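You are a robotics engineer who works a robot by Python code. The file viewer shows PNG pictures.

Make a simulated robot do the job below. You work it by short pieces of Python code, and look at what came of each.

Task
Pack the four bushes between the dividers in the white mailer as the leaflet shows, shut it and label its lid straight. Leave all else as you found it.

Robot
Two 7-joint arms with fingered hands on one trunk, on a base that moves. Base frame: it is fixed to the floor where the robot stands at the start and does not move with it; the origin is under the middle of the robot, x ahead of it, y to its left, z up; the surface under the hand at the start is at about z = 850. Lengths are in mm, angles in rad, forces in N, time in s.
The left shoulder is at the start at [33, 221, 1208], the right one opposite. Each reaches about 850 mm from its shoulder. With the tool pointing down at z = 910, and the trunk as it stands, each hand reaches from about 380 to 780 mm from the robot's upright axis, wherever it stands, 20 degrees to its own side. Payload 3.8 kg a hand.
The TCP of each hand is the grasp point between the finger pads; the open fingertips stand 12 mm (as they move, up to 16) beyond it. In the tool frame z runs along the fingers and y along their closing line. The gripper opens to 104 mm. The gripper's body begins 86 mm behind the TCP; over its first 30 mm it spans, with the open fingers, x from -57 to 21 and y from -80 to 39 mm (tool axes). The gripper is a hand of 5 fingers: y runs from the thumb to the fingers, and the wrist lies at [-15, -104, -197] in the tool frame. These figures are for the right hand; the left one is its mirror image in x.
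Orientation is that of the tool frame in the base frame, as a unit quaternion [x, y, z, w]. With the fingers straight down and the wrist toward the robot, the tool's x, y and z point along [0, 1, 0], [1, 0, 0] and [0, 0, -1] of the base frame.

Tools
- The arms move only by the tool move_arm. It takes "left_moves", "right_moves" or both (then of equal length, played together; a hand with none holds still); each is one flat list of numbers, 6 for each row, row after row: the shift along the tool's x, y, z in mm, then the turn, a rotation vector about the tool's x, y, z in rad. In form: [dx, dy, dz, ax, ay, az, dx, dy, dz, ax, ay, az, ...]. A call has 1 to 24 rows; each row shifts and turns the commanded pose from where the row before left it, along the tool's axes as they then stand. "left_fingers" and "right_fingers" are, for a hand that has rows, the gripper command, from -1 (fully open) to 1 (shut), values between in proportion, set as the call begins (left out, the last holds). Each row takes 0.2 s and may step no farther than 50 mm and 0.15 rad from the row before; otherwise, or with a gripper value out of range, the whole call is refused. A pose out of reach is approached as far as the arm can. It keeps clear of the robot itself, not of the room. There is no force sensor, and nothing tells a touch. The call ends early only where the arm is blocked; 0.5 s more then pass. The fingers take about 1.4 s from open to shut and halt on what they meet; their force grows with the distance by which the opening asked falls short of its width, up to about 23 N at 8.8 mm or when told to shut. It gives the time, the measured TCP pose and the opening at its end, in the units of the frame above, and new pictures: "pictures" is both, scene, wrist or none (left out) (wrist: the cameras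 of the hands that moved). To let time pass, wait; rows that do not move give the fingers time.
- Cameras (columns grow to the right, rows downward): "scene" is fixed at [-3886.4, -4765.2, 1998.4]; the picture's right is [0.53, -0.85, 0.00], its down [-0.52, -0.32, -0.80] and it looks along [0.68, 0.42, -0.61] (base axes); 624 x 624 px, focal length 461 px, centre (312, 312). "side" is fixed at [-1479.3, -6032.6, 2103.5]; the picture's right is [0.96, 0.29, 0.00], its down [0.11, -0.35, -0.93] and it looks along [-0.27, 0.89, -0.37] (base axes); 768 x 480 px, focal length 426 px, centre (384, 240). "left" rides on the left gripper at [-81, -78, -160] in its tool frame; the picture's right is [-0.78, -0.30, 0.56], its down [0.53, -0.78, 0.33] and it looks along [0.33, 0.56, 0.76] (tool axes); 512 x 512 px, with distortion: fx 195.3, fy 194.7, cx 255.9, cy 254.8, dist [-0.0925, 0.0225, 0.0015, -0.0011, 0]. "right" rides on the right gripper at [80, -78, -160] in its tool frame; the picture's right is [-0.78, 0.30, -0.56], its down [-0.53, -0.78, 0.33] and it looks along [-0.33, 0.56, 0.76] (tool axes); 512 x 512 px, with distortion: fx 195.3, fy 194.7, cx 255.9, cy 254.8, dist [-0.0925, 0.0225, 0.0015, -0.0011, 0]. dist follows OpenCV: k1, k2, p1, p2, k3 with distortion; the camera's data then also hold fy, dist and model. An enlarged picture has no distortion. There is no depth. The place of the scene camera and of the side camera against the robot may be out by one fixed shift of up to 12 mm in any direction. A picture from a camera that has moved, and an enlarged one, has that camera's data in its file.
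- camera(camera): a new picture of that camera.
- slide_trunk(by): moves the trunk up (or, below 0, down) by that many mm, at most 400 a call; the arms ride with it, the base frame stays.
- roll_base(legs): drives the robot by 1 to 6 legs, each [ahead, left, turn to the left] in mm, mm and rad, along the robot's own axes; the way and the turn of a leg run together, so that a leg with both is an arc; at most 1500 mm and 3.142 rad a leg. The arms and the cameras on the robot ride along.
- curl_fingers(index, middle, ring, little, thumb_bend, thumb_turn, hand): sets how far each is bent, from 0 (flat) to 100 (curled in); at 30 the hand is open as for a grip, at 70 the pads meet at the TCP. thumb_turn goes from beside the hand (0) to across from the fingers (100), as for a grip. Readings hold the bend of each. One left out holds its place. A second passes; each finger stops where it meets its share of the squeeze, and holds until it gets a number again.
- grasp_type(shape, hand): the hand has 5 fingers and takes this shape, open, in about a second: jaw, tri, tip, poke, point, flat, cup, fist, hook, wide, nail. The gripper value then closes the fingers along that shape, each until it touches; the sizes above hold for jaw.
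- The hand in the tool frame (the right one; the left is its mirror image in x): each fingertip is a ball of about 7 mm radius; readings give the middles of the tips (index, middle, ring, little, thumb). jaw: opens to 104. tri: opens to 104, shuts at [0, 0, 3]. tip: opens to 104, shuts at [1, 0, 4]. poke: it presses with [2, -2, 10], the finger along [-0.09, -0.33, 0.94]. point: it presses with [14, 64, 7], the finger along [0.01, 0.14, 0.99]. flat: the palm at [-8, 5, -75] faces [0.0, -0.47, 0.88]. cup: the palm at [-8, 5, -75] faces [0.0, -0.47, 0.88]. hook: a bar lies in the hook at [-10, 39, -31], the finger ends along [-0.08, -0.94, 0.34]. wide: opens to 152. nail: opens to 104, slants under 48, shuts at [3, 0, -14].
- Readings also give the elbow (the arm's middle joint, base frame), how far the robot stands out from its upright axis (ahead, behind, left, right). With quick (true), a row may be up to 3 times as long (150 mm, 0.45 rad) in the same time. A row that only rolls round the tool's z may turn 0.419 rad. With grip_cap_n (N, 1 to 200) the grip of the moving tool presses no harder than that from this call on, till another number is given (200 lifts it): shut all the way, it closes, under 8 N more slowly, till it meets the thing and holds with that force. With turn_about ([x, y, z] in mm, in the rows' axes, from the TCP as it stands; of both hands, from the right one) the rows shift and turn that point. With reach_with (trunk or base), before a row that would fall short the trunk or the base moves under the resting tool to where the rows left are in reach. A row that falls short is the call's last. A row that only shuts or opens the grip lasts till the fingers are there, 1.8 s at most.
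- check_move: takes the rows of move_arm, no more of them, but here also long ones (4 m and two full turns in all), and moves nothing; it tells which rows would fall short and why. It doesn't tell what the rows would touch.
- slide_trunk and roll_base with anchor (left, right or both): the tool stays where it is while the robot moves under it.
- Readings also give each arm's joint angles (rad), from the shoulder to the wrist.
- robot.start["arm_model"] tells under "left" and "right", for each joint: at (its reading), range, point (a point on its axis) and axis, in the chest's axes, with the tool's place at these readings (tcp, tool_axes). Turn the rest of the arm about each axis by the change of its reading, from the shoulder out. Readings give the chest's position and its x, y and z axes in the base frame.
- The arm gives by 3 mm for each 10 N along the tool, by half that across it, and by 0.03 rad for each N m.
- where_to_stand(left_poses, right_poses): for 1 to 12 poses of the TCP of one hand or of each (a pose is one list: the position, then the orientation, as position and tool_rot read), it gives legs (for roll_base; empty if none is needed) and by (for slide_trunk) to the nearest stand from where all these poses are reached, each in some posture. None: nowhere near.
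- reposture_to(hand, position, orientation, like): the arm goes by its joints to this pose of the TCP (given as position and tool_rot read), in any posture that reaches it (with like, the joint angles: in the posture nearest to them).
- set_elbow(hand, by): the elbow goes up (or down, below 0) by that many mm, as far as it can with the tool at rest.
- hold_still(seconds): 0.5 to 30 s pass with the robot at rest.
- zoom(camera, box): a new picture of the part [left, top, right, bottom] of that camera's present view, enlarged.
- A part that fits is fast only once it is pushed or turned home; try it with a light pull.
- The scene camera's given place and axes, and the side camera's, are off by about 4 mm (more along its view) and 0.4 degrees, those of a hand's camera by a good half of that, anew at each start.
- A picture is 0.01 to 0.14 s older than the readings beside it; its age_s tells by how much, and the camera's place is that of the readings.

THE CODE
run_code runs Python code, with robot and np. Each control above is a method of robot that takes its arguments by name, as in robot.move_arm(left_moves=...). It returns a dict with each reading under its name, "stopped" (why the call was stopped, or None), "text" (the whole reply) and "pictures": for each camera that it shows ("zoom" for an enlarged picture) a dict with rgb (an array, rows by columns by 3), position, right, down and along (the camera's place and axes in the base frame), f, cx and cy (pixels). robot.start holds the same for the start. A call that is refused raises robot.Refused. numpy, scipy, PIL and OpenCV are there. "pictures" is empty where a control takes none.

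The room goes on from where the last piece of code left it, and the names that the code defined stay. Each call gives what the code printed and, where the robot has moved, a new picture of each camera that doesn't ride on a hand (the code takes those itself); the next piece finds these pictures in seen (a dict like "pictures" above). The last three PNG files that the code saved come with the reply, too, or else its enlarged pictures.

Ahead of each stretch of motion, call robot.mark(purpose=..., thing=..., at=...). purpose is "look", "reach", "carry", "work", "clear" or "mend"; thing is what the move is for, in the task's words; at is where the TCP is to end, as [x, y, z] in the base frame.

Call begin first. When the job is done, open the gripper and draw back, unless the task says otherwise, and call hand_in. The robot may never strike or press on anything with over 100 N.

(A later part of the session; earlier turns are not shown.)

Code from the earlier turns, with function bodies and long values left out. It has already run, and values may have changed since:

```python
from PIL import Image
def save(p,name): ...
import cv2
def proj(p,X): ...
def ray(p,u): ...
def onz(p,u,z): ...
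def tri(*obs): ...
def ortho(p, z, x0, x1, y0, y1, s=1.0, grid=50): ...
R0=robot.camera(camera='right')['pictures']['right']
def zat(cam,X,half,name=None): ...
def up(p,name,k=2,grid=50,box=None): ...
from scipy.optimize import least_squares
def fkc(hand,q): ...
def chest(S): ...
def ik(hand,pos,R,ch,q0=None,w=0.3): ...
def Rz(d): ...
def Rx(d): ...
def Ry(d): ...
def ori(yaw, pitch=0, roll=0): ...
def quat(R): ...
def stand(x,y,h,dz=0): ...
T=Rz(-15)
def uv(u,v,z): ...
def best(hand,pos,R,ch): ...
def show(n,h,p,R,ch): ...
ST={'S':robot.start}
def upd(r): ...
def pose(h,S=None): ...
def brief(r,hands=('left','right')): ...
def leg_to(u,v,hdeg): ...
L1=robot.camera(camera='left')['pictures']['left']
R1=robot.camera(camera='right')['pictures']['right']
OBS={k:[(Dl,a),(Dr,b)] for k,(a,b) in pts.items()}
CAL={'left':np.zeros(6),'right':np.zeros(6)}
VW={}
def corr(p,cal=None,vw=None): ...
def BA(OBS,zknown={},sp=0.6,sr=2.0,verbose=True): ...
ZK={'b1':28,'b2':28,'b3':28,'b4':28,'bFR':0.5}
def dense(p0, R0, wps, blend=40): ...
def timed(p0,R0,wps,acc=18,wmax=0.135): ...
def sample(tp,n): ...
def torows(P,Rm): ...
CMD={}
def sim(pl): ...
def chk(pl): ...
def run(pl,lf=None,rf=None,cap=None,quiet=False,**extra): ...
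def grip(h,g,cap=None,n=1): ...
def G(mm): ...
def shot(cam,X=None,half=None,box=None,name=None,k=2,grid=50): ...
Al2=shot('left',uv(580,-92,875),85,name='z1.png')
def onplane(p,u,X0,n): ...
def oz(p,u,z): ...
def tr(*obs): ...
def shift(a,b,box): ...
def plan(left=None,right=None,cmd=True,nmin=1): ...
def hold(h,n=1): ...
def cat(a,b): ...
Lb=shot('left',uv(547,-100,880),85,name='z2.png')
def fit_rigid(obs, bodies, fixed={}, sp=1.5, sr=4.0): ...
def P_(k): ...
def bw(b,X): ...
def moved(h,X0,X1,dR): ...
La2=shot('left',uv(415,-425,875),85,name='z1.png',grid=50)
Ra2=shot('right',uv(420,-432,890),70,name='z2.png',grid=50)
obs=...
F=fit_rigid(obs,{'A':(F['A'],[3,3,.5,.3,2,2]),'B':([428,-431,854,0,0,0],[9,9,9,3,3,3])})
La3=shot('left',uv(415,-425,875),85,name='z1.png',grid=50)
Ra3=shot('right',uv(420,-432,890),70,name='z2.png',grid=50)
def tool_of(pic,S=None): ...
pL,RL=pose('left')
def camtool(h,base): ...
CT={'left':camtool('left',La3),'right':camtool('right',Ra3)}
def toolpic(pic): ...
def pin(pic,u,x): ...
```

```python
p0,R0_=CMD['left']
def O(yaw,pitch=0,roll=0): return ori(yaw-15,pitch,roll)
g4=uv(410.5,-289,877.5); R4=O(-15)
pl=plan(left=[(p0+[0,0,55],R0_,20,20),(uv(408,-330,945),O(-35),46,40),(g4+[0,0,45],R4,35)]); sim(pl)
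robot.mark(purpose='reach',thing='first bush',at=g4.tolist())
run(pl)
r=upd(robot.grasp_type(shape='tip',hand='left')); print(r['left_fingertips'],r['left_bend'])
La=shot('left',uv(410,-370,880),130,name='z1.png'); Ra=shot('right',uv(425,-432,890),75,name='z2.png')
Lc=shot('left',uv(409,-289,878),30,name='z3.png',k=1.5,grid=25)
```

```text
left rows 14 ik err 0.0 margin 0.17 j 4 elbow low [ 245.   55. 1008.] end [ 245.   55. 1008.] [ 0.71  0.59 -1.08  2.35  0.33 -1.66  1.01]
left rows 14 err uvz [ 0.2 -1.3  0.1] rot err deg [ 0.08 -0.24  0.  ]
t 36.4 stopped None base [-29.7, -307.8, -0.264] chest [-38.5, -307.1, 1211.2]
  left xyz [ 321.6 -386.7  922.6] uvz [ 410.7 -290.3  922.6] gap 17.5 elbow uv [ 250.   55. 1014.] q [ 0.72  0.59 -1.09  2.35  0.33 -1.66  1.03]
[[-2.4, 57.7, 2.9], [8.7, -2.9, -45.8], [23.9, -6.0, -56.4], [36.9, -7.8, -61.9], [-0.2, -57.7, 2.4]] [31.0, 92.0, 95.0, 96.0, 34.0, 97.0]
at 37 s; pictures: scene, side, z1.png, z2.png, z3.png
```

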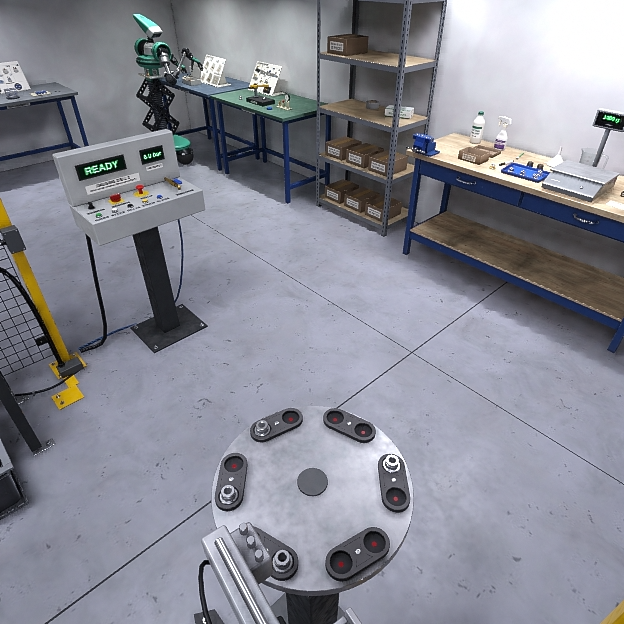

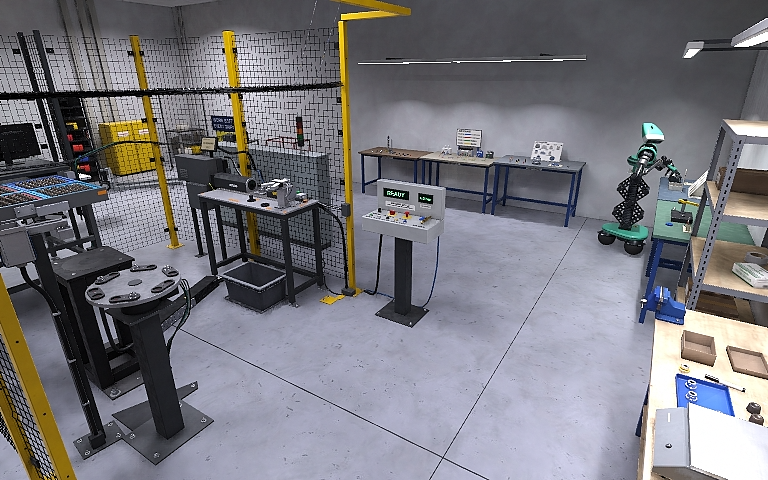

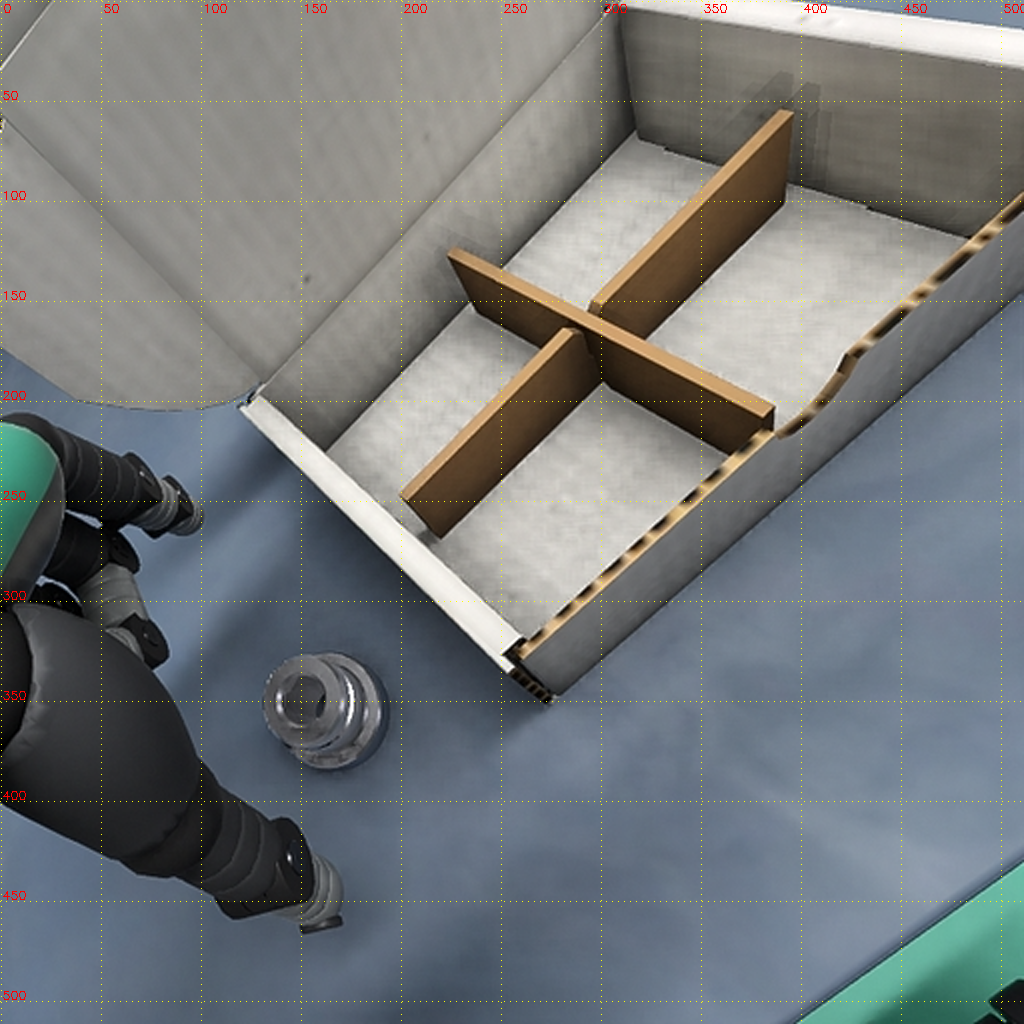

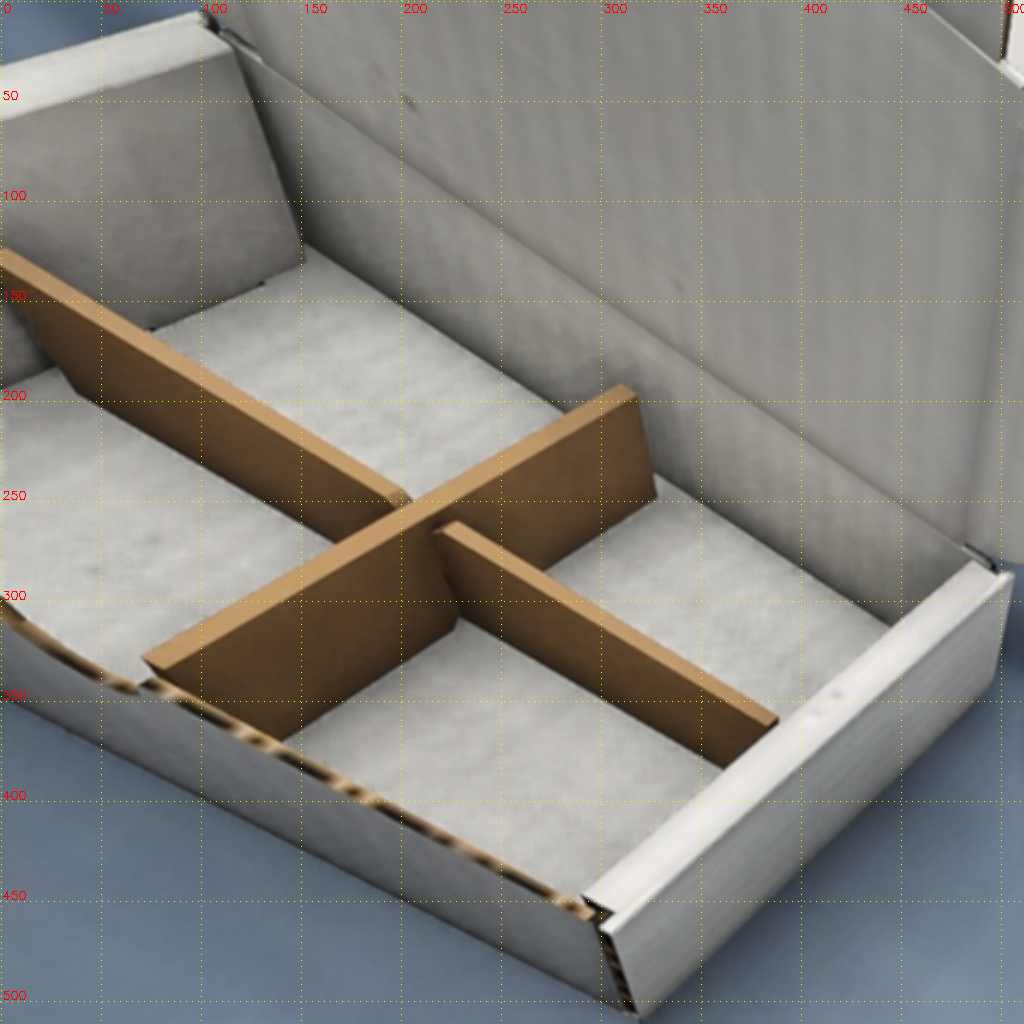

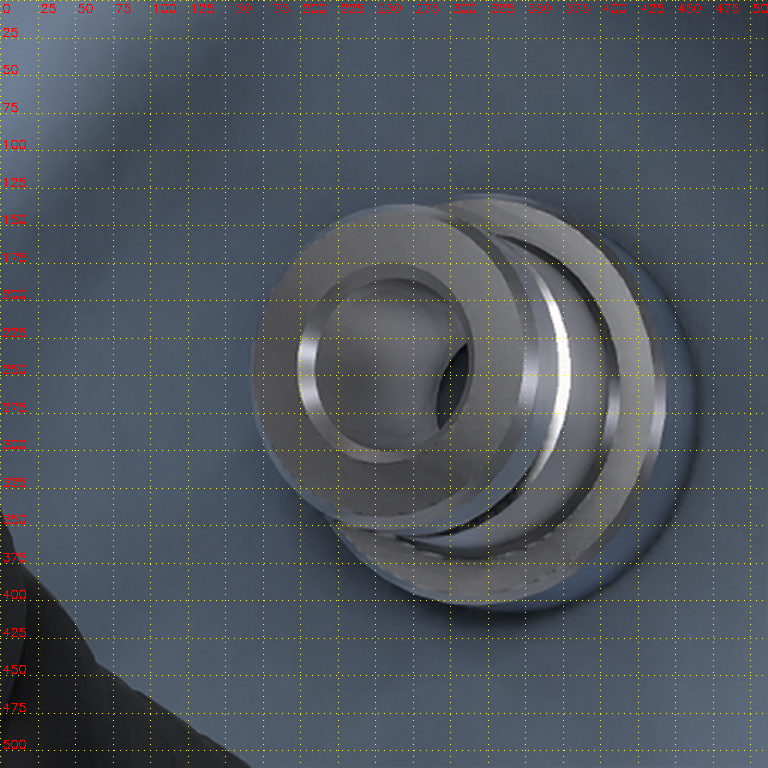

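```python
obs=[(La,(387,203),'B',(-56,-2,36)),(La,(381,209),'B',(-56,2,36)),(La,(229,123),'B',(56,-2,36)),(La,(223,128),'B',(56,2,36)),(La,(237,153),'B',(56,2,0)),
(Ra,(310,191),'B',(56,2,36)),(Ra,(319,198),'B',(56,-2,36)),(Ra,(329,248),'B',(56,-2,0)),(Ra,(71,329),'B',(-56,2,36)),(Ra,(82,336),'B',(-56,-2,36)),
(La,(200,247),'A',(2,73.5,36)),(La,(204,252),'A',(-2,73.5,36)),(La,(220,269),'A',(-2,73.5,0)),(La,(391,55),'A',(2,-73.5,36)),(La,(397,57),'A',(-2,-73.5,36)),(La,(393,100),'A',(-2,-73.5,0)),(Ra,(389,360),'A',(2,-73.5,36)),(Ra,(38,195),'A',(-2,73.5,0)),
(Ra,(300,464),None,P_('oFR')),(Ra,(506,287),None,P_('oBR')),(Ra,(100,5),None,P_('oBL')),(La,(119,203),None,P_('oBL')),(La,(254,336),None,P_('oFL')),(Ra,(76,338),None,P_('notch R')+[1,0,0]),(La,(422,176),None,P_('notch R')+[1,0,0])]
F=fit_rigid(obs,{'A':(F['A'],[3,3,1.5,.3,2,2]),'B':([428,-431,854,0,0,0],[9,9,9,3,3,3])})
print('b4',oz(Lc,(258,243),878))
tp=toolpic(La); im=cv2.resize(La['rgb'].astype(np.uint8),None,fx=4,fy=4,interpolation=cv2.INTER_CUBIC)
for t_ in ST['S']['left_fingertips']:
    u=proj(tp,t_)[0]; d=(np.array(t_)-tp['position'])@tp['along']; cv2.circle(im,(int(u[0]*4+2),int(u[1]*4+2)),int(7*tp['f']/d*4),(255,0,0),1)
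Image.fromarray(im[850:1950,0:900]).save('z1.png')
o,d=ray(toolpic(Lc),(258,243)); print('b4 in tool at 44.5',o+d*(44.5-o[2])/d[2])
```

```text
res [0.4 0.3 1.4 1.  3.  0.4 0.5 0.3 0.3 0.7 0.2 1.1 0.5 0.5 0.9 1.9 0.7 0.7
 1.8 0.2 0.8 0.8 0.7 0.3 0.1]
{'l[213, -417, 1081]': array([-0.6, -1.2, -0.6,  0.8, -1.1, -0.9]), 'r[109, -668, 1195]': array([ 0.1, -0.1,  1.2,  2.7,  1.2, -5. ])}
A [ 428.  -431.3  853.6    0.2   -1.6   -0. ]
B [ 427.9 -431.9  853.2   -1.2   -0.7   -0.5]
b4 [ 407.8 -288.7  878. ]
b4 in tool at 44.5 [ 0.04514632 -4.98498561 44.5       ]
at 37 s; pictures: z1.png
```

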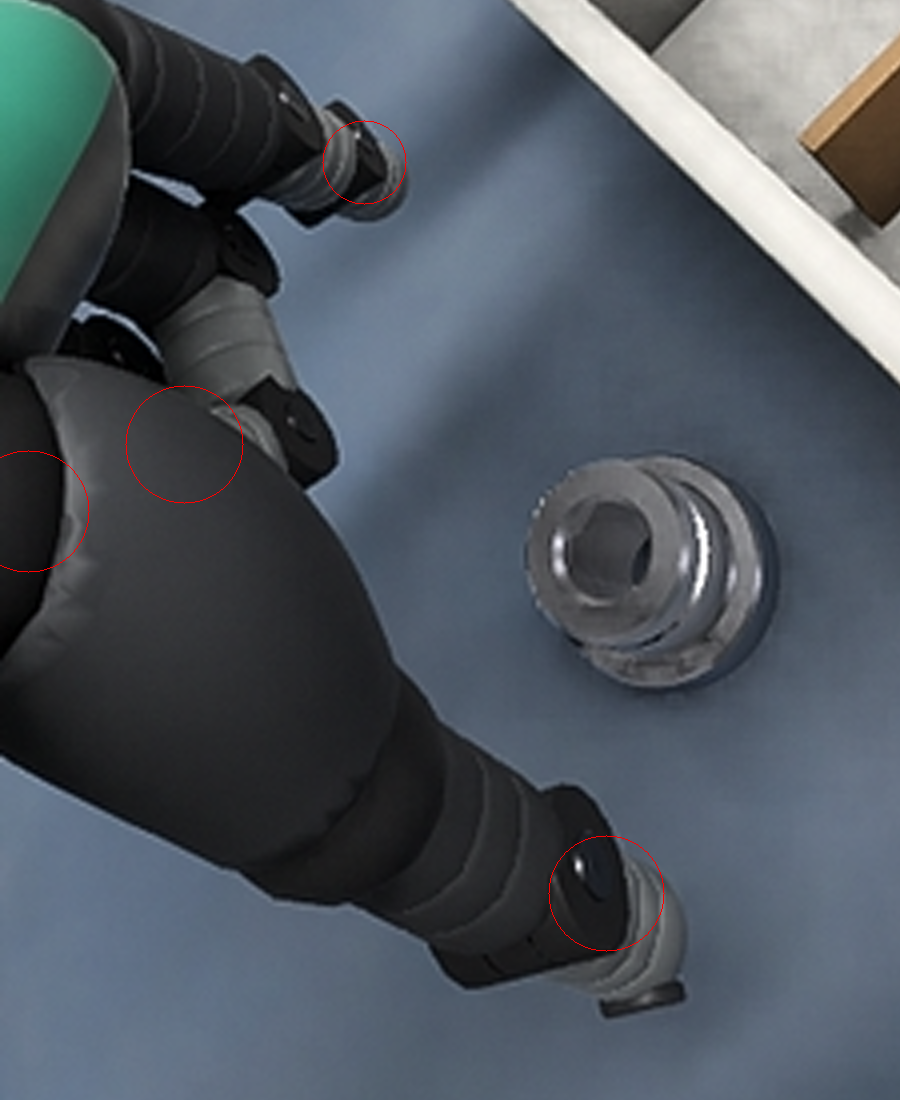

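```python
TIPS=[(La,(91.5,257.5),(-2.4,57.7,2.9)),(La,(156.5,444.5),(-0.2,-57.7,2.4)),(La3,(275,166),(-9.5,15.7,3.4)),(La3,(240,190),(9.5,16,3.1)),(Lb,(242,157),(-8.8,15.1,4.3)),(Lb,(203,179),(8.8,14.9,4.1))]
for pic,u,X in TIPS:
    q=toolpic(pic); o,d=ray(q,u); X=np.array(X); print((o+d*((X-o)@d)-X).round(1))
OBS['oBL'].append((La,(119,203))); OBS['oFL'].append((La,(254,336))); OBS['b4'].append((Lc,(258,243))); OBS['notch R'].append((La,(422,176))); OBS['floor BR'].append((La,(318,69)))
OBS['oFL'].append((La2,(474,508))); OBS['notch R'].append((La2,(307,107)))
def rawtool(pic):
    q=dict(pic); c,M=CT[pic['cam']]; q['position']=c; q['right'],q['down'],q['along']=M.T; q['view']=None; return q
TP=[(rawtool(p),u,X) for p,u,X in TIPS]
def BA(OBS,zknown={},sp=1.2,sr=3.0,verbose=True):
    names=list(OBS); X0=np.array([tri(*OBS[k])[0] for k in names]); views=sorted({p['view'] for k in names for p,u in OBS[k]}); nv=len(views)
    def unpack(x): return {'left':x[:6],'right':x[6:12]},{v:x[13+6*i:19+6*i] for i,v in enumerate(views)},x[13+6*nv:].reshape(-1,3)
    def f(x):
        cal,vw,X=unpack(x); res=[]; cache={}
        for i,k in enumerate(names):
            for p,u in OBS[k]:
                if id(p) not in cache: cache[id(p)]=corr(p,cal,vw)
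                q=cache[id(p)]; dist=(X[i]-q['position'])@q['along']
                res+=list((proj(q,X[i])[0]-u)/np.hypot(1.0,0.5*q['f']/dist))
            if k in zknown: res.append((X[i][2]-x[12]-zknown[k])/0.5)
        for p,u,Xt in TP:
            q=corr(p,cal,vw); dist=(np.array(Xt)-q['position'])@q['along']; res+=list((proj(q,Xt)[0]-u)/(1.2*q['f']/dist))
        return np.r_[res,x[:3]/2,x[3:6]/3.5,x[6:9]/2,x[9:12]/3.5,(x[12]-850)/1.5,(x[13:13+6*nv].reshape(-1,6)/[sp,sp,sp,sr,sr,sr]).ravel()]
    s=least_squares(f,np.r_[np.zeros(12),850,np.zeros(6*nv),X0.ravel()],loss='soft_l1',max_nfev=25)
    cal,vw,X=unpack(s.x); CAL.update(cal); VW.clear(); VW.update(vw); print({k:v.round(1) for k,v in CAL.items()},'z0',s.x[12].round(1),'cost',round(s.cost,1)); print({k:v.round(1) for k,v in vw.items()})
    out={}
    for k in names:
        X,e=tri(*[(corr(p),u) for p,u in OBS[k]]); out[k]=X
        if verbose and k[0] not in 'ABrh': print(k,'uvz',(T.T@X).round(1),e)
    return out
PT=BA(OBS,ZK)
o,d=ray(toolpic(Lc),(258,243)); print('b4 in tool at 44.5',o+d*(44.5-o[2])/d[2])
```

```text
[ 1.3 -2.6  1.6]
[-0.7 -4.4  0.9]
[ 1.6 -2.6  0.8]
[-0.1 -3.1  1.9]
[ 0.6 -3.3  1.6]
[ 0.8 -2.6  1. ]
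{'left': array([-1.4,  0.2, -0.9,  2.5,  1.2, -0. ]), 'right': array([ 1.8, -2.4,  2.9,  0.2,  0.5,  1.4])} z0 849.9 cost 34.7
{'L0': array([ 0.2,  0.2, -0.2, -0.6,  0.3,  0.2]), 'L1': array([ 0.1,  0.3,  0.2, -1.4, -0.6, -0.4]), 'R0': array([ 0.3,  0.2, -0.1, -0.1,  0.2,  0.2]), 'R1': array([ 0.7, -0.6,  0.4,  0. ,  0.1,  1.4]), 'l[211, -564, 1107]': array([ 0.5,  0.6, -0.8, -0. ,  2. ,  0. ]), 'l[213, -417, 1081]': array([-0.6, -0.6, -0.4,  2.1, -1.1, -1.5]), 'l[216, -428, 1039]': array([ 0.9,  0.3,  0.1, -0.1,  1. ,  0.5]), 'l[479, -285, 1103]': array([-0.6, -0.1,  0.2,  1. ,  0.4,  0.5]), 'r[109, -669, 1195]': array([-0.5, -0.2,  0.3,  0.2,  0. , -0.4])}
lab FL uvz [436.6  44.5 926.6] [0.0, 0.0, 0.0]
lab FR uvz [445.8 -30.7 926.5] [0.1, 0.1, 0.2]
b1 uvz [706.9  28.1 878.2] [0.2, 0.2]
b2 uvz [901.7  10.6 877.5] [0.0, 0.1, 0.1]
b3 uvz [ 677.5 -177.9  878.5] [0.4, 0.7, 0.4]
b4 uvz [ 411.6 -289.7  877.5] [0.3, 0.7, 0.5, 0.4]
oFL uvz [ 365.9 -343.1  905.6] [0.6, 0.8, 0.3, 0.1, 0.2]
oBL uvz [ 494.4 -343.7  907.4] [1.0, 0.6, 0.6, 0.9]
oBR uvz [ 493.9 -522.3  906.9] [0.2, 0.9, 0.6, 0.3, 0.4]
oFR uvz [ 364.3 -521.3  907.3] [0.5, 0.2, 0.8, 0.6]
bFR uvz [ 364.1 -521.   859.2] [0.3, 0.3]
iBL uvz [ 492.5 -353.8  909.7] [0.1, 0.1]
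iFR uvz [ 367.6 -513.4  906.8] [1.1, 0.5, 0.6, 0.9]
iBR uvz [ 491.6 -514.2  905.1] [0.3, 0.4, 0.3, 1.3, 0.9]
notch R uvz [ 366.9 -442.9  905.8] [0.4, 0.1, 0.3, 0.8, 0.7, 0.6]
lid top R uvz [ 494.2 -509.5 1030.9] [0.1, 0.2, 0.2]
wing R root uvz [ 493.  -511.2 1025.3] [0.3, 0.3]
floor BR uvz [ 491.8 -515.1  853.7] [1.0, 1.0, 1.6, 1.7]
b4 in tool at 44.5 [-0.2719688  -1.46306441 44.5       ]
at 37 s; pictures: none, as the robot has not moved
```

```python
g4=uv(410.7,-288.3,877)
run(plan(left=[(g4,R4,12)],nmin=5),lf=G(48),quiet=True)
grip('left',1,cap=12)
cFL=uv(399,-393,0)
pl=plan(left=[(g4+[0,0,66],R4,25,22),(cFL+[0,0,943],O(-58),35)]); sim(pl)
robot.mark(purpose='carry',thing='first bush',at=(cFL+[0,0,884]).tolist())
run(pl)
La=shot('left',pose('left')[0]+[0,0,-10],80,name='z1.png'); Ra=shot('right',uv(410,-405,925),70,name='z2.png')
Sd=shot('side',uv(410,-400,945),7,name='z3.png',k=1.6,grid=0)
```

```text
left rows 5 err uvz [-0.8 -0.8  0.9] rot err deg [ 0.   -0.16  0.  ]
left gap 23.4 bend [60.0, 97.0, 99.0, 100.0, 61.0, 100.0] tips [[0.2, 19.7, 3.6], [8.9, -4.2, -53.0], [25.1, -7.7, -60.9], [36.3, -6.8, -67.3], [-1.0, -19.6, 2.4]] None uvz [ 410.  -289.1  877.5]
left rows 9 ik err 0.0 margin 0.16 j 4 elbow low [ 233.   62. 1004.] end [ 293.    5. 1025.] [ 0.89  0.41 -1.12  2.13  0.74 -1.38  0.4 ]
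left rows 9 err uvz [0.5 0.  2.2] rot err deg [-0.06 -0.15  0.14]
t 43.5 stopped None base [-29.7, -307.8, -0.264] chest [-37.2, -305.5, 1210.9]
  left xyz [ 284.2 -483.   945.2] uvz [ 399.5 -393.   945.2] gap 23.4 elbow uv [ 298.    7. 1026.] q [ 0.91  0.41 -1.14  2.14  0.74 -1.38  0.42]
at 44 s; pictures: scene, side, z1.png, z2.png, z3.png
```

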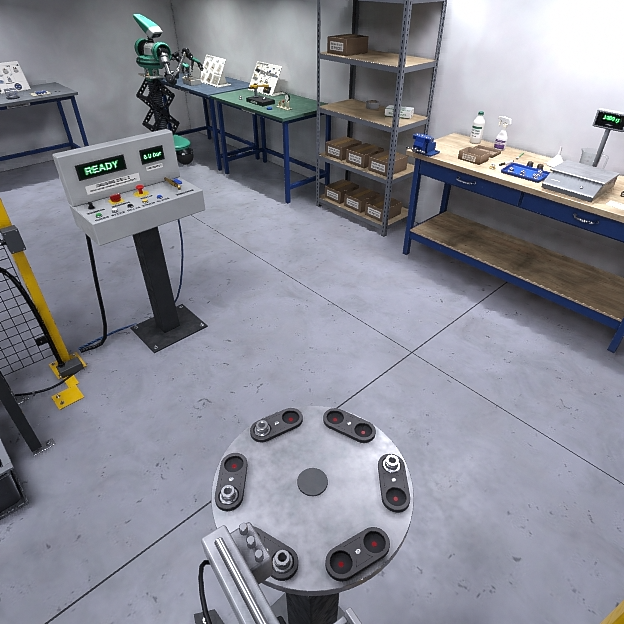

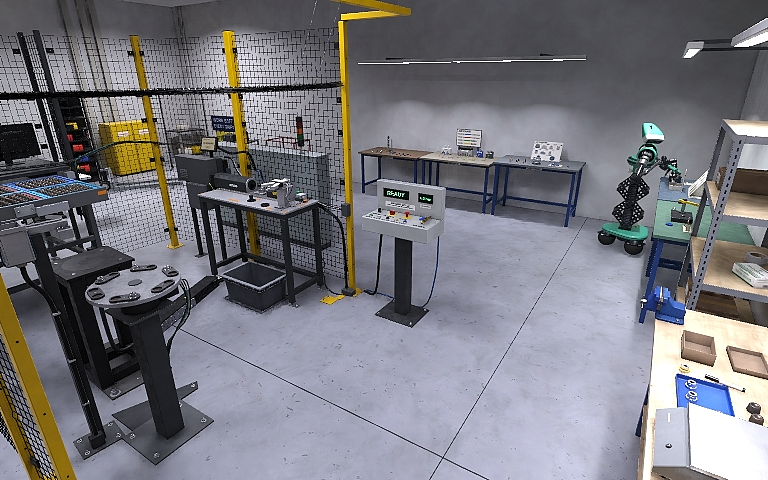

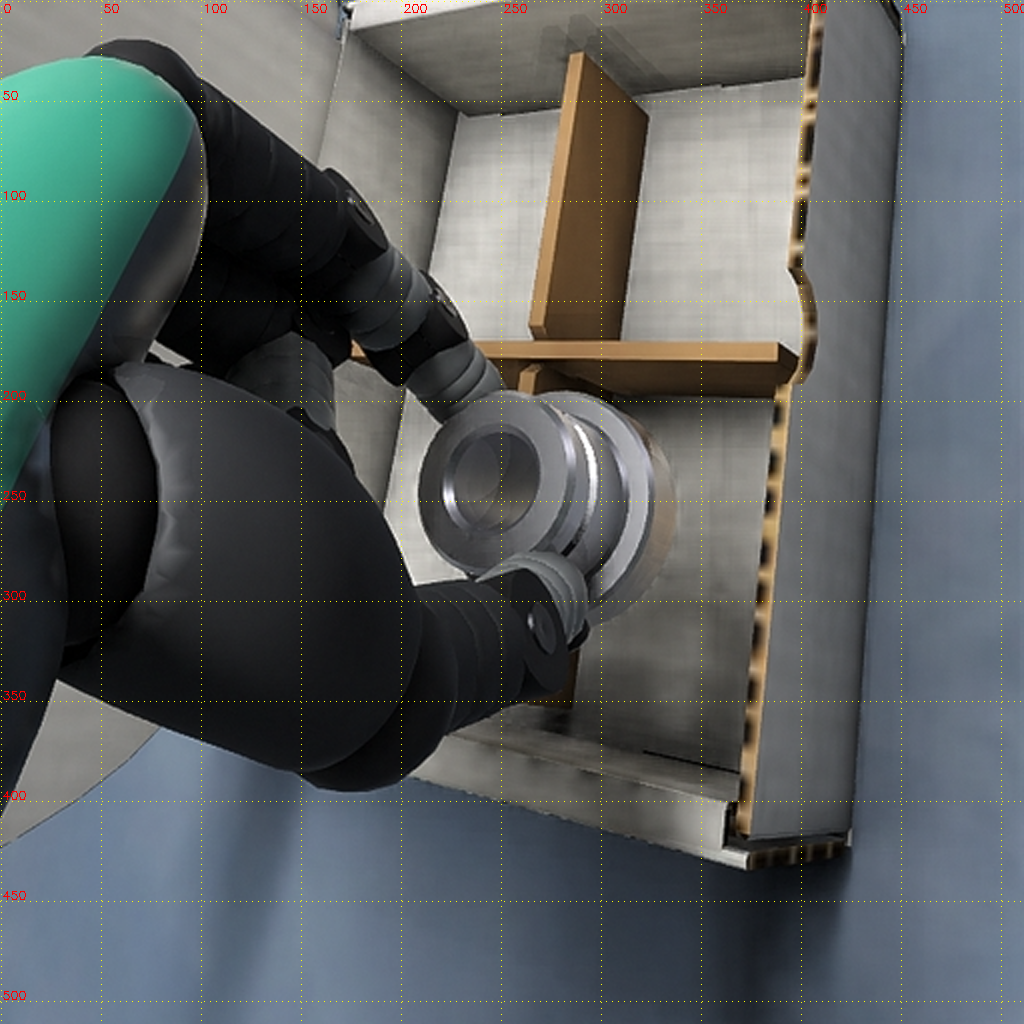

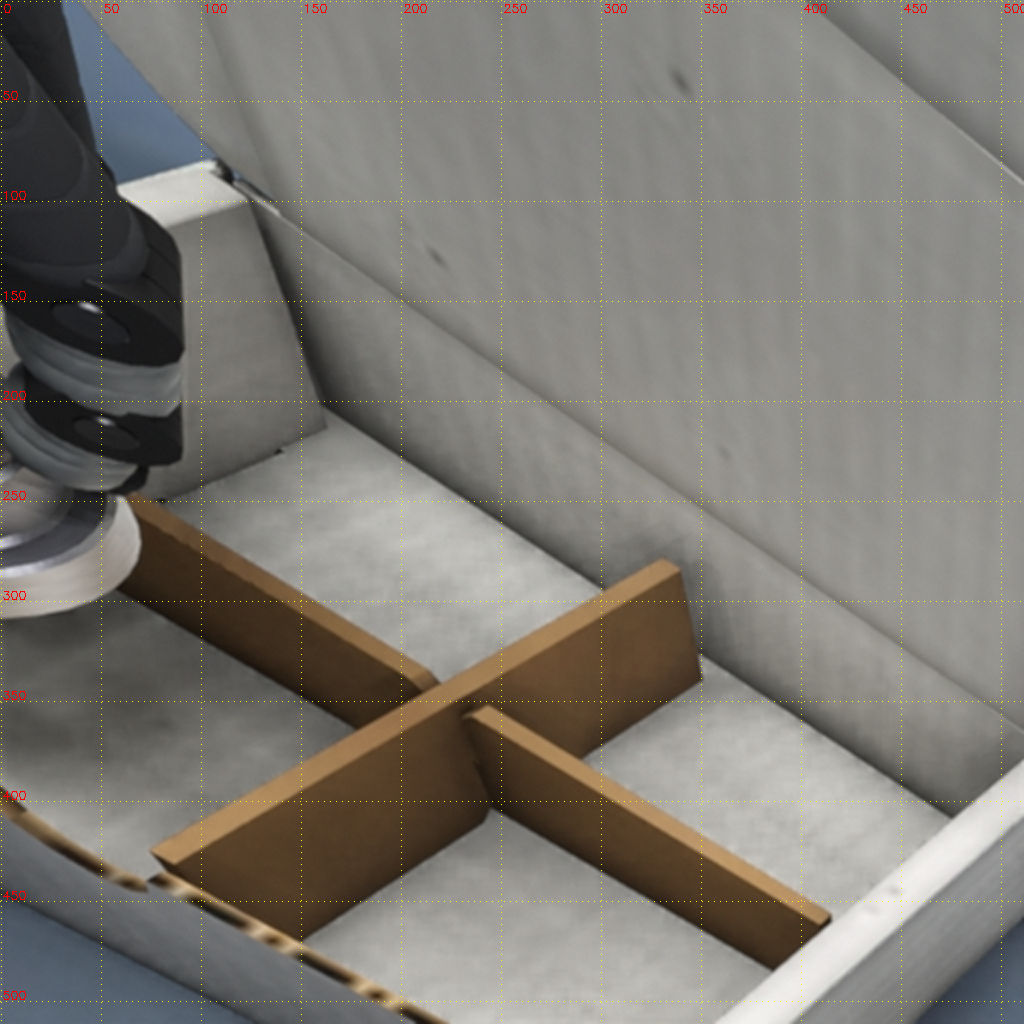

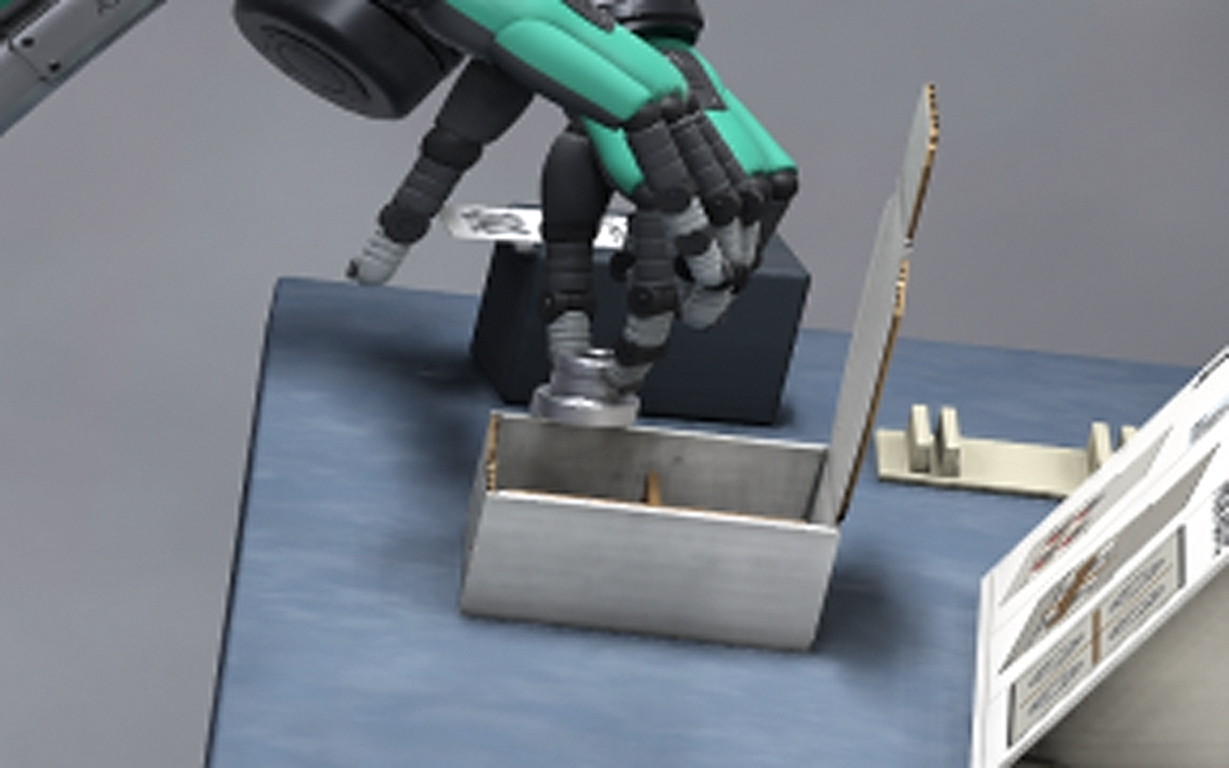

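```python
print('PIP',pin(La,(181,107),-11.5),'DIP',pin(La,(223,152),-9),'IP',pin(La,(271,313),-10))
pL,RL=pose('left')
for n,a,b in [('PIP',(181,107),(46,161)),('DIP',(223,152),(53,216))]:
    X,e=tri((corr(La),a),(corr(Ra),b)); print(n,(RL.T@(X-pL)).round(1),e)
def circ(pic,C,R,r,im,k,col=(255,0,0)):
    a=np.linspace(0,2*np.pi,40); P=np.array(C)+r*(np.outer(np.cos(a),R[:,0])+np.outer(np.sin(a),R[:,1]))
    cv2.polylines(im,[((proj(pic,P)+.5)*k).astype(np.int32)],True,col,1)
tp=toolpic(La); o,d=ray(tp,(246,240))
for z in(-3,-1,1): print((o+d*(z-o[2])/d[2]).round(1))
im=cv2.resize(La['rgb'].astype(np.uint8),None,fx=3,fy=3,interpolation=cv2.INTER_CUBIC)
C=o+d*(-1-o[2])/d[2]
for dz,r in[(0,14),(0,8),(20,20),(28,20)]: circ(tp,C+[0,0,dz],np.eye(3),r,im,3)
Image.fromarray(im[400:1150,450:1200]).save('z1.png')
```

```text
PIP [-11.5  33.6 -33.2] DIP [ -9.   26.7 -10.4] IP [-10.  -31.3 -18.2]
PIP [-12.1  32.6 -33.5] [0.6, 0.6]
DIP [ -9.3  26.4 -10.2] [0.4, 0.4]
[-2.7 -1.6 -3. ]
[-1.7 -0.6 -1. ]
[-0.7  0.4  1. ]
at 44 s; pictures: z1.png
```

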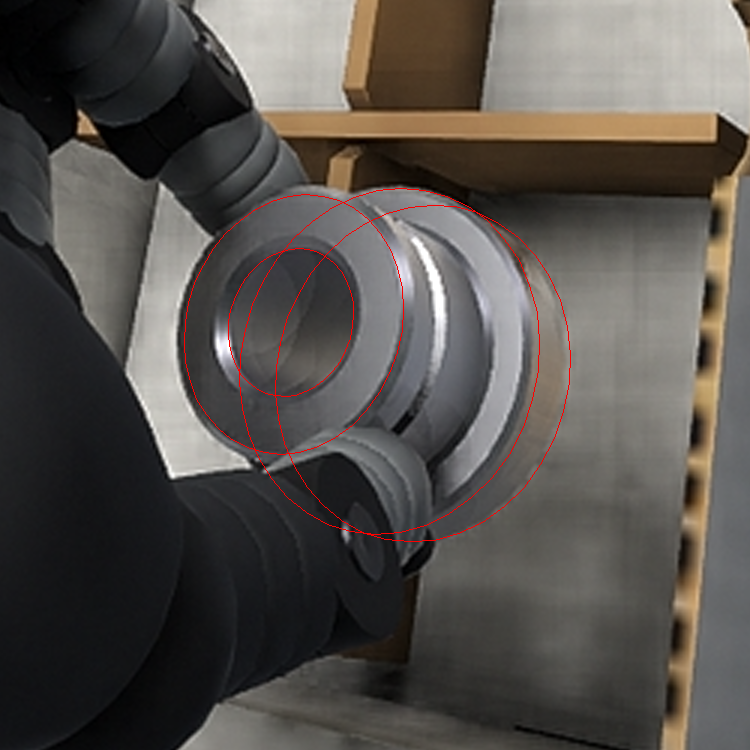

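```python
def handballs(op=0.,mirror=False):
    ch=[[((0,19.7+op,3.6),7.5),((0,26.5+op,-10.3),8.7),((-2,33+op,-33.4),10),((-8,34,-75),11)],
        [((-1,-19.6-op,2.4),8),((-1,-31.3-op,-18.2),10),((-1,-39-op*.6,-52),12.5),((0,-45,-100),19)],
        [((9,-4,-53),7.5),((9,-6,-35),8.5),((10,18,-33),10),((11,38,-75),11)],
        [((25,-8,-61),7.5),((26,-10,-42),8.5),((27,14,-37),10),((29,35,-77),11)],
        [((36,-7,-67),7),((40,-5,-52),8),((42,14,-49),9),((47,28,-82),11)],
        [((15,10,-90),22),((15,-45,-125),28),((15,-71,-153),42),((15,-104,-197),45)],[((42,10,-92),16),((36,-40,-122),18)],[((-81,-78,-160),24),((-40,-85,-170),12)]]
    out=[]
    for c in ch:
        for (a,ra),(b,rb) in zip(c[:-1],c[1:]):
            for t in np.linspace(0,1,6): out.append(np.r_[np.array(a)*(1-t)+np.array(b)*t,ra*(1-t)+rb*t])
    out=np.array(out)
    if mirror: out[:,0]*=-1
    return out
BOX={'front':((364.5,-521,850),(367.5,-343,906)),'back':((491.5,-521,850),(494.5,-343,906)),'left':((364.5,-353.5,850),(494.5,-343,906.5)),'right':((364.5,-522,850),(494.5,-514,906.5)),
'A':((428.7,-506,853),(432.7,-359,890)),'B':((374.7,-434.5,853),(486.7,-430.5,890)),'lid':((491,-555,906),(495,-310,1078))}
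def clear(p,R,balls,boxes=BOX):
    W=balls[:,:3]@(T.T@R).T+p; out={}
    for k,(lo,hi) in boxes.items():
        d=np.maximum(np.array(lo)-W,W-np.array(hi)); dist=np.linalg.norm(np.maximum(d,0),axis=1)+np.minimum(d.max(1),0)-balls[:,3]; out[k]=dist.min()
    return out
hb=handballs(4.)
def bestpose(c0,z,rolls,yaws):
    res=[]
    for roll in rolls:
      for yaw in yaws:
        R=O(yaw,0,roll)
        for du in range(-6,7,2):
            for dv in range(-6,7,2):
                c=clear(np.array([c0[0]+du,c0[1]+dv,z]),R,hb); res.append((round(min(c.values()),1),roll,yaw,c0[0]+du,c0[1]+dv,min(c,key=c.get)))
    return sorted(res,reverse=True)
cells={'FL':(398,-392),'FR':(398,-474),'BL':(462,-392),'BR':(462,-474)}
for z in (880.5,884):
  for k in cells:
    rs=bestpose(cells[k],z,[0] if k[0]=='F' else [20,30,40],range(-135,-40,5)); print(z,k,rs[0],[r for r in rs if r[2]>-90][0])
```

```text
880.5 FL (np.float64(0.5), 0, -55, 402, -394, 'A') (np.float64(0.5), 0, -55, 402, -394, 'A')
880.5 FR (np.float64(0.9), 0, -60, 402, -472, 'B') (np.float64(0.9), 0, -60, 402, -472, 'B')
880.5 BL (np.float64(-1.3), 30, -60, 466, -388, 'lid') (np.float64(-1.3), 30, -60, 466, -388, 'lid')
880.5 BR (np.float64(1.2), 30, -120, 466, -480, 'A') (np.float64(-3.4), 20, -70, 458, -470, 'right')
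884 FL (np.float64(1.5), 0, -55, 402, -396, 'A') (np.float64(1.5), 0, -55, 402, -396, 'A')
884 FR (np.float64(2.2), 0, -60, 402, -472, 'right') (np.float64(2.2), 0, -60, 402, -472, 'right')
884 BL (np.float64(0.3), 30, -65, 464, -392, 'B') (np.float64(0.3), 30, -65, 464, -392, 'B')
884 BR (np.float64(2.1), 30, -120, 466, -478, 'lid') (np.float64(-2.0), 20, -70, 456, -470, 'right')
at 44 s; pictures: none, as the robot has not moved
```

```python
tFL=uv(402,-394.5,882); RFL=O(-55)
run(plan(left=[(tFL+[0,0,30],RFL,16,10),(tFL,RFL,9)]))
Ra=shot('right',uv(410,-405,885),70,name='z2.png')
robot.mark(purpose='clear',thing='first bush',at=(tFL+[0,0,60]).tolist())
grip('left',G(34))
La=shot('left',pose('left')[0]+[0,0,-10],80,name='z1.png'); Ra2=shot('right',uv(410,-405,885),70,name='z3.png')
```

```text
left rows 6 err uvz [0.1 0.4 1.9] rot err deg [-0.01 -0.26 -0.08]
t 45.1 stopped None base [-29.7, -307.8, -0.264] chest [-37.2, -305.4, 1210.9]
  left xyz [ 286.4 -484.7  883.9] uvz [ 402.1 -394.1  883.9] gap 24.5 elbow uv [ 276.   12. 1008.] q [ 0.81  0.43 -1.21  2.07  0.6  -1.26  0.44]
left gap 33.3 bend [56.0, 94.0, 97.0, 97.0, 57.0, 100.0] tips [[0.4, 23.8, 4.2], [8.7, -4.1, -48.7], [24.6, -6.1, -58.1], [36.9, -7.7, -62.3], [1.0, -24.8, 2.7]] None uvz [ 402.3 -394.2  883.5]
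at 47 s; pictures: scene, side, z2.png, z1.png, z3.png
```

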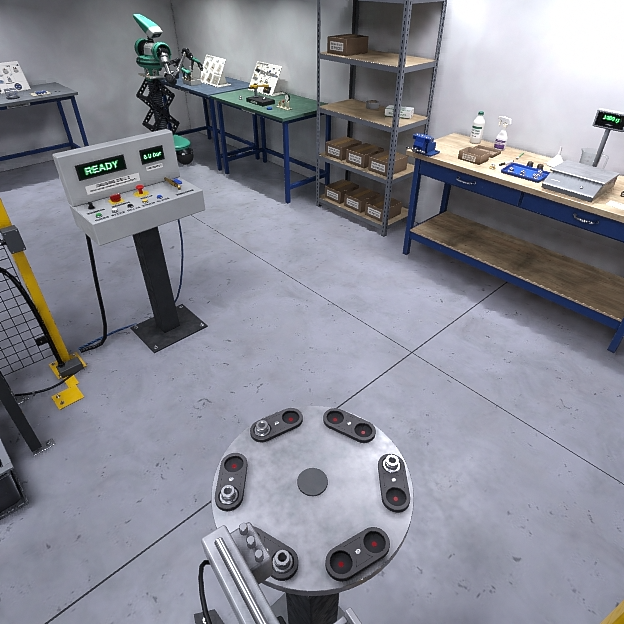

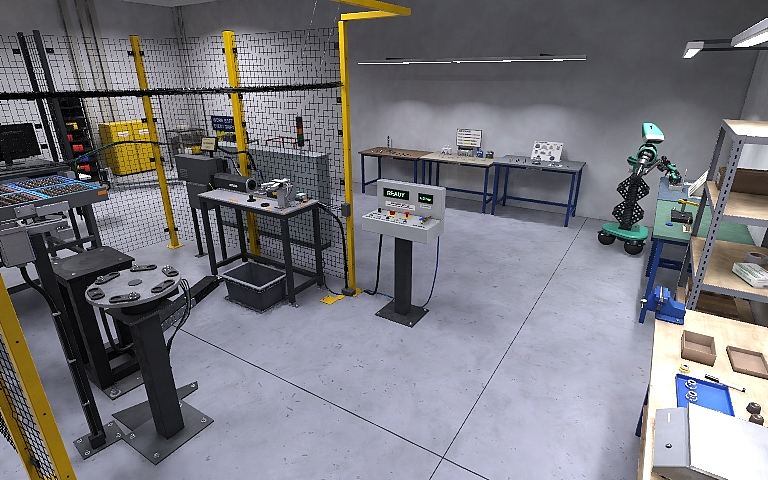

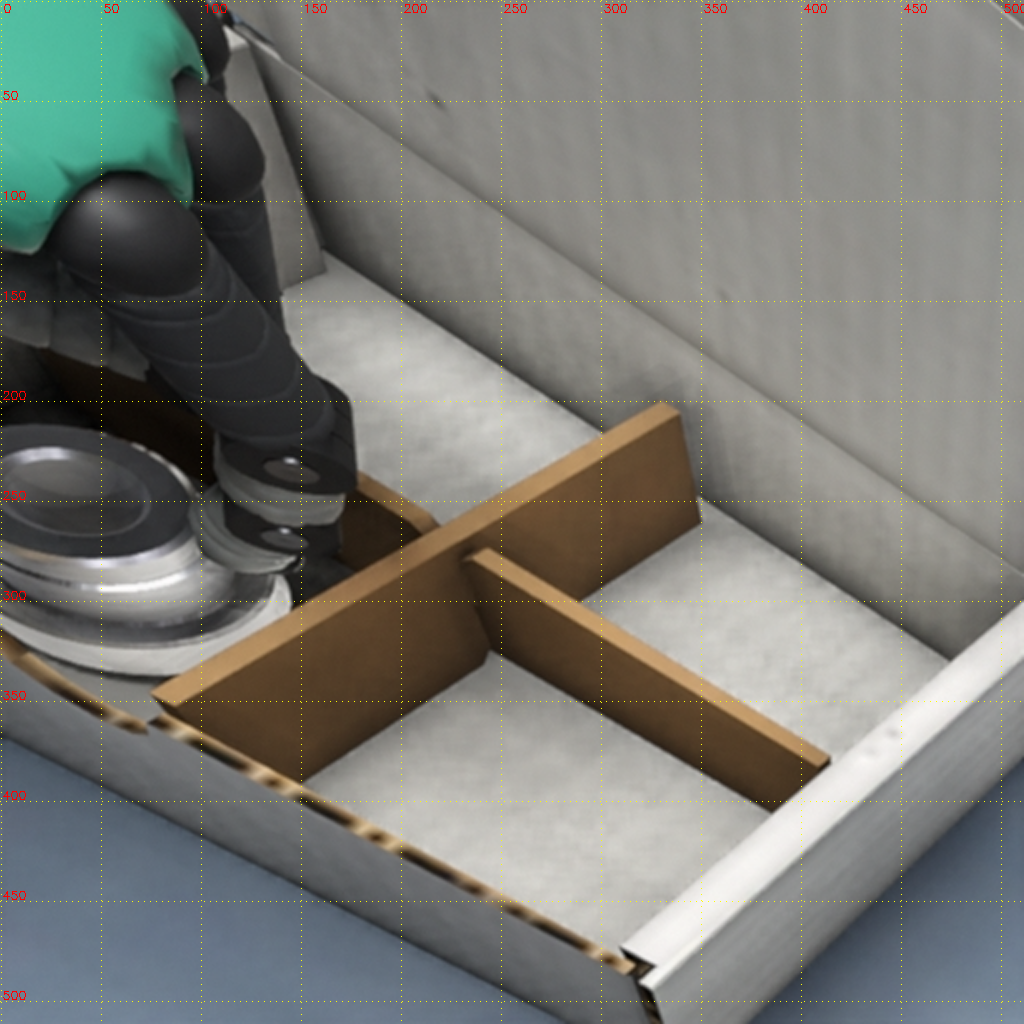

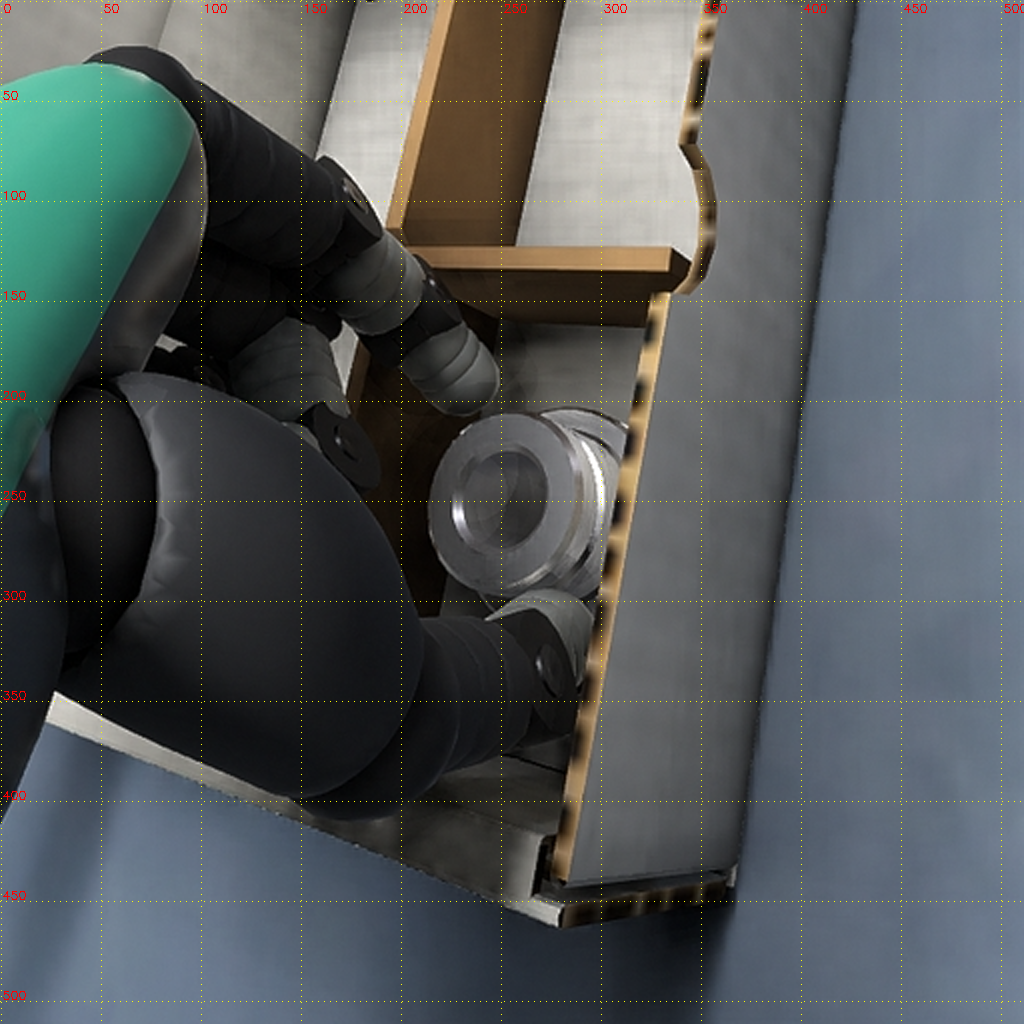

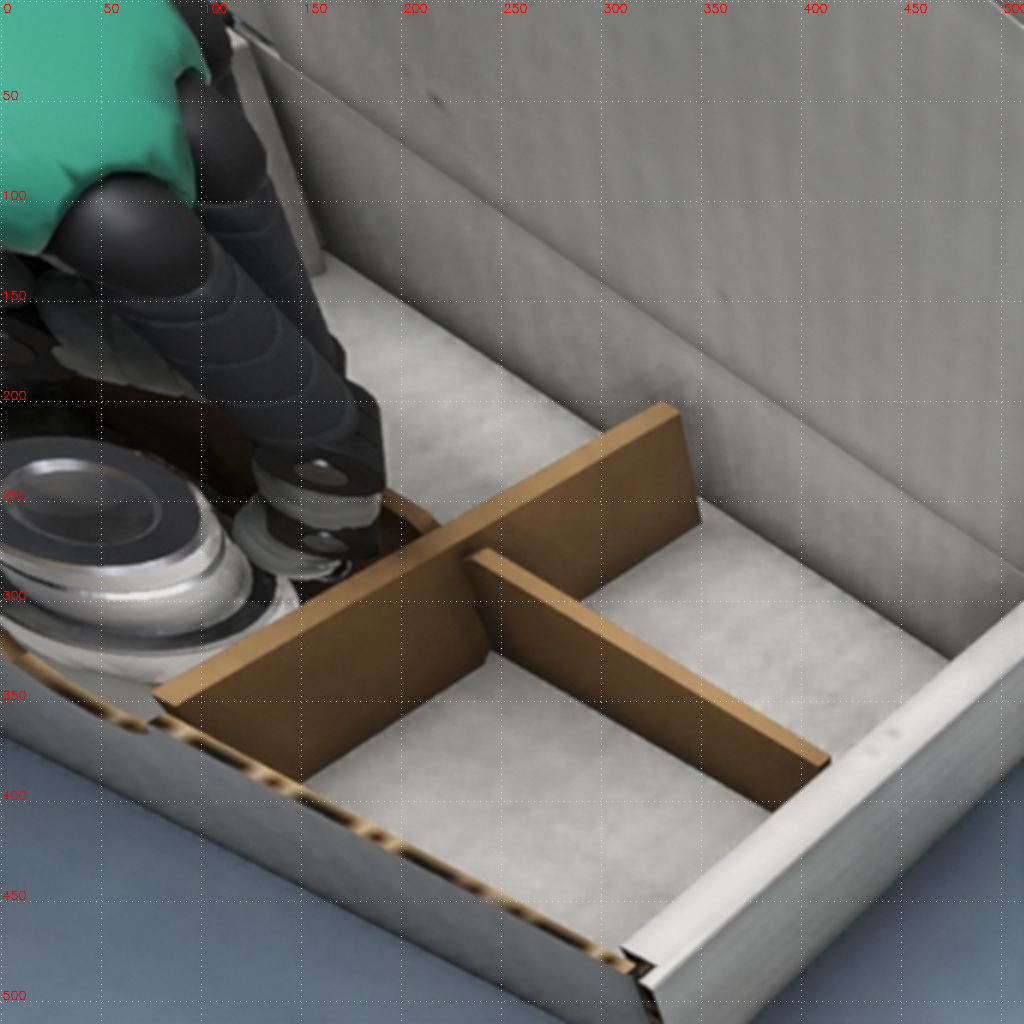

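```python
print('leaflet BL',oz(L1,(330,299),850),'BR',oz(R1,(259,249),850), 'TL',tr((L1,(217,154)),(R0,(386,180))))
CMD['left']=(CMD['left'][0]+[0,0,1.2],CMD['left'][1])
ENV={'disp':((365,-60,850),(490,65,927)),'label':((330,-45,920),(380,36,930)),'rack':((528,-145,850),(640,-42,870)),'table':((280,-900,700),(960,200,850))}
LF=[(uv(0,0,0))]
def leafclear(W,r):
    # slanted leaflet as a wedge
    n=np.array([-0.77,0,0.64]); d1=(W-np.array([565,0,850]))@n; d2=W[:,1]-(-335); return (np.maximum(d1,d2)-r).min()
def simc(pl,op=12.,boxes=None,load=None):
    sim(pl)
    for h,(P,Rm) in pl.items():
        b=handballs(op,h=='right') if not isinstance(op,dict) else op[h]
        if load is not None: b=np.vstack([b,load])
        w={}
        for i,(p,R) in enumerate(zip(P,Rm)):
            c=clear(T.T@p,R,b,{**(BOX if boxes is None else boxes),**ENV}); c['leaflet']=leafclear(b[:,:3]@(T.T@R).T+T.T@p,b[:,3])
            for k,v in c.items():
                if v<w.get(k,(25,))[0]: w[k]=(round(float(v),1),i)
        print(h,'near:',w)
p0,R0_=CMD['left']
R3=O(-25); g3=uv(677.5,-177.8,877.5)+R3@np.array([1,0,0])
pl=plan(left=[(p0+[0,0,55],R0_,16,20),(uv(440,-270,965),O(-45),46,70),(uv(590,-190,955),R3,46,60),(g3+[0,0,40],R3,35)]); simc(pl,4)
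robot.mark(purpose='reach',thing='second bush',at=g3.tolist())
run(pl)
Lc=shot('left',uv(677.5,-178,878),30,name='z3.png',k=1.5,grid=25)
```

```text
leaflet BL [ 563.  -356.9  850. ] BR [ 553.5 -773.6  850. ] TL (array([ 710.9, -364.4, 1116.1]), [0.2, 0.2])
left rows 14 ik err 0.0 margin 0.27 j 4 elbow low [ 279.   10. 1011.] end [ 308.   44. 1069.] [ 1.03  0.53 -0.88  1.38  0.87 -1.12  0.18]
left near: {'front': (2.4, 0), 'left': (1.3, 0), 'A': (1.1, 0), 'B': (2.9, 0), 'lid': (3.0, 6), 'table': (22.1, 0)}
left rows 14 err uvz [-0.6  1.5 -0.3] rot err deg [0.09 0.07 0.16]
t 49.9 stopped None base [-29.7, -307.8, -0.264] chest [-37.2, -305.4, 1210.7]
  left xyz [ 608.9 -344.7  917.2] uvz [ 677.4 -175.4  917.2] gap 33.8 elbow uv [ 308.   47. 1072.] q [ 1.03  0.54 -0.88  1.38  0.87 -1.12  0.18]
at 50 s; pictures: scene, side, z3.png
```

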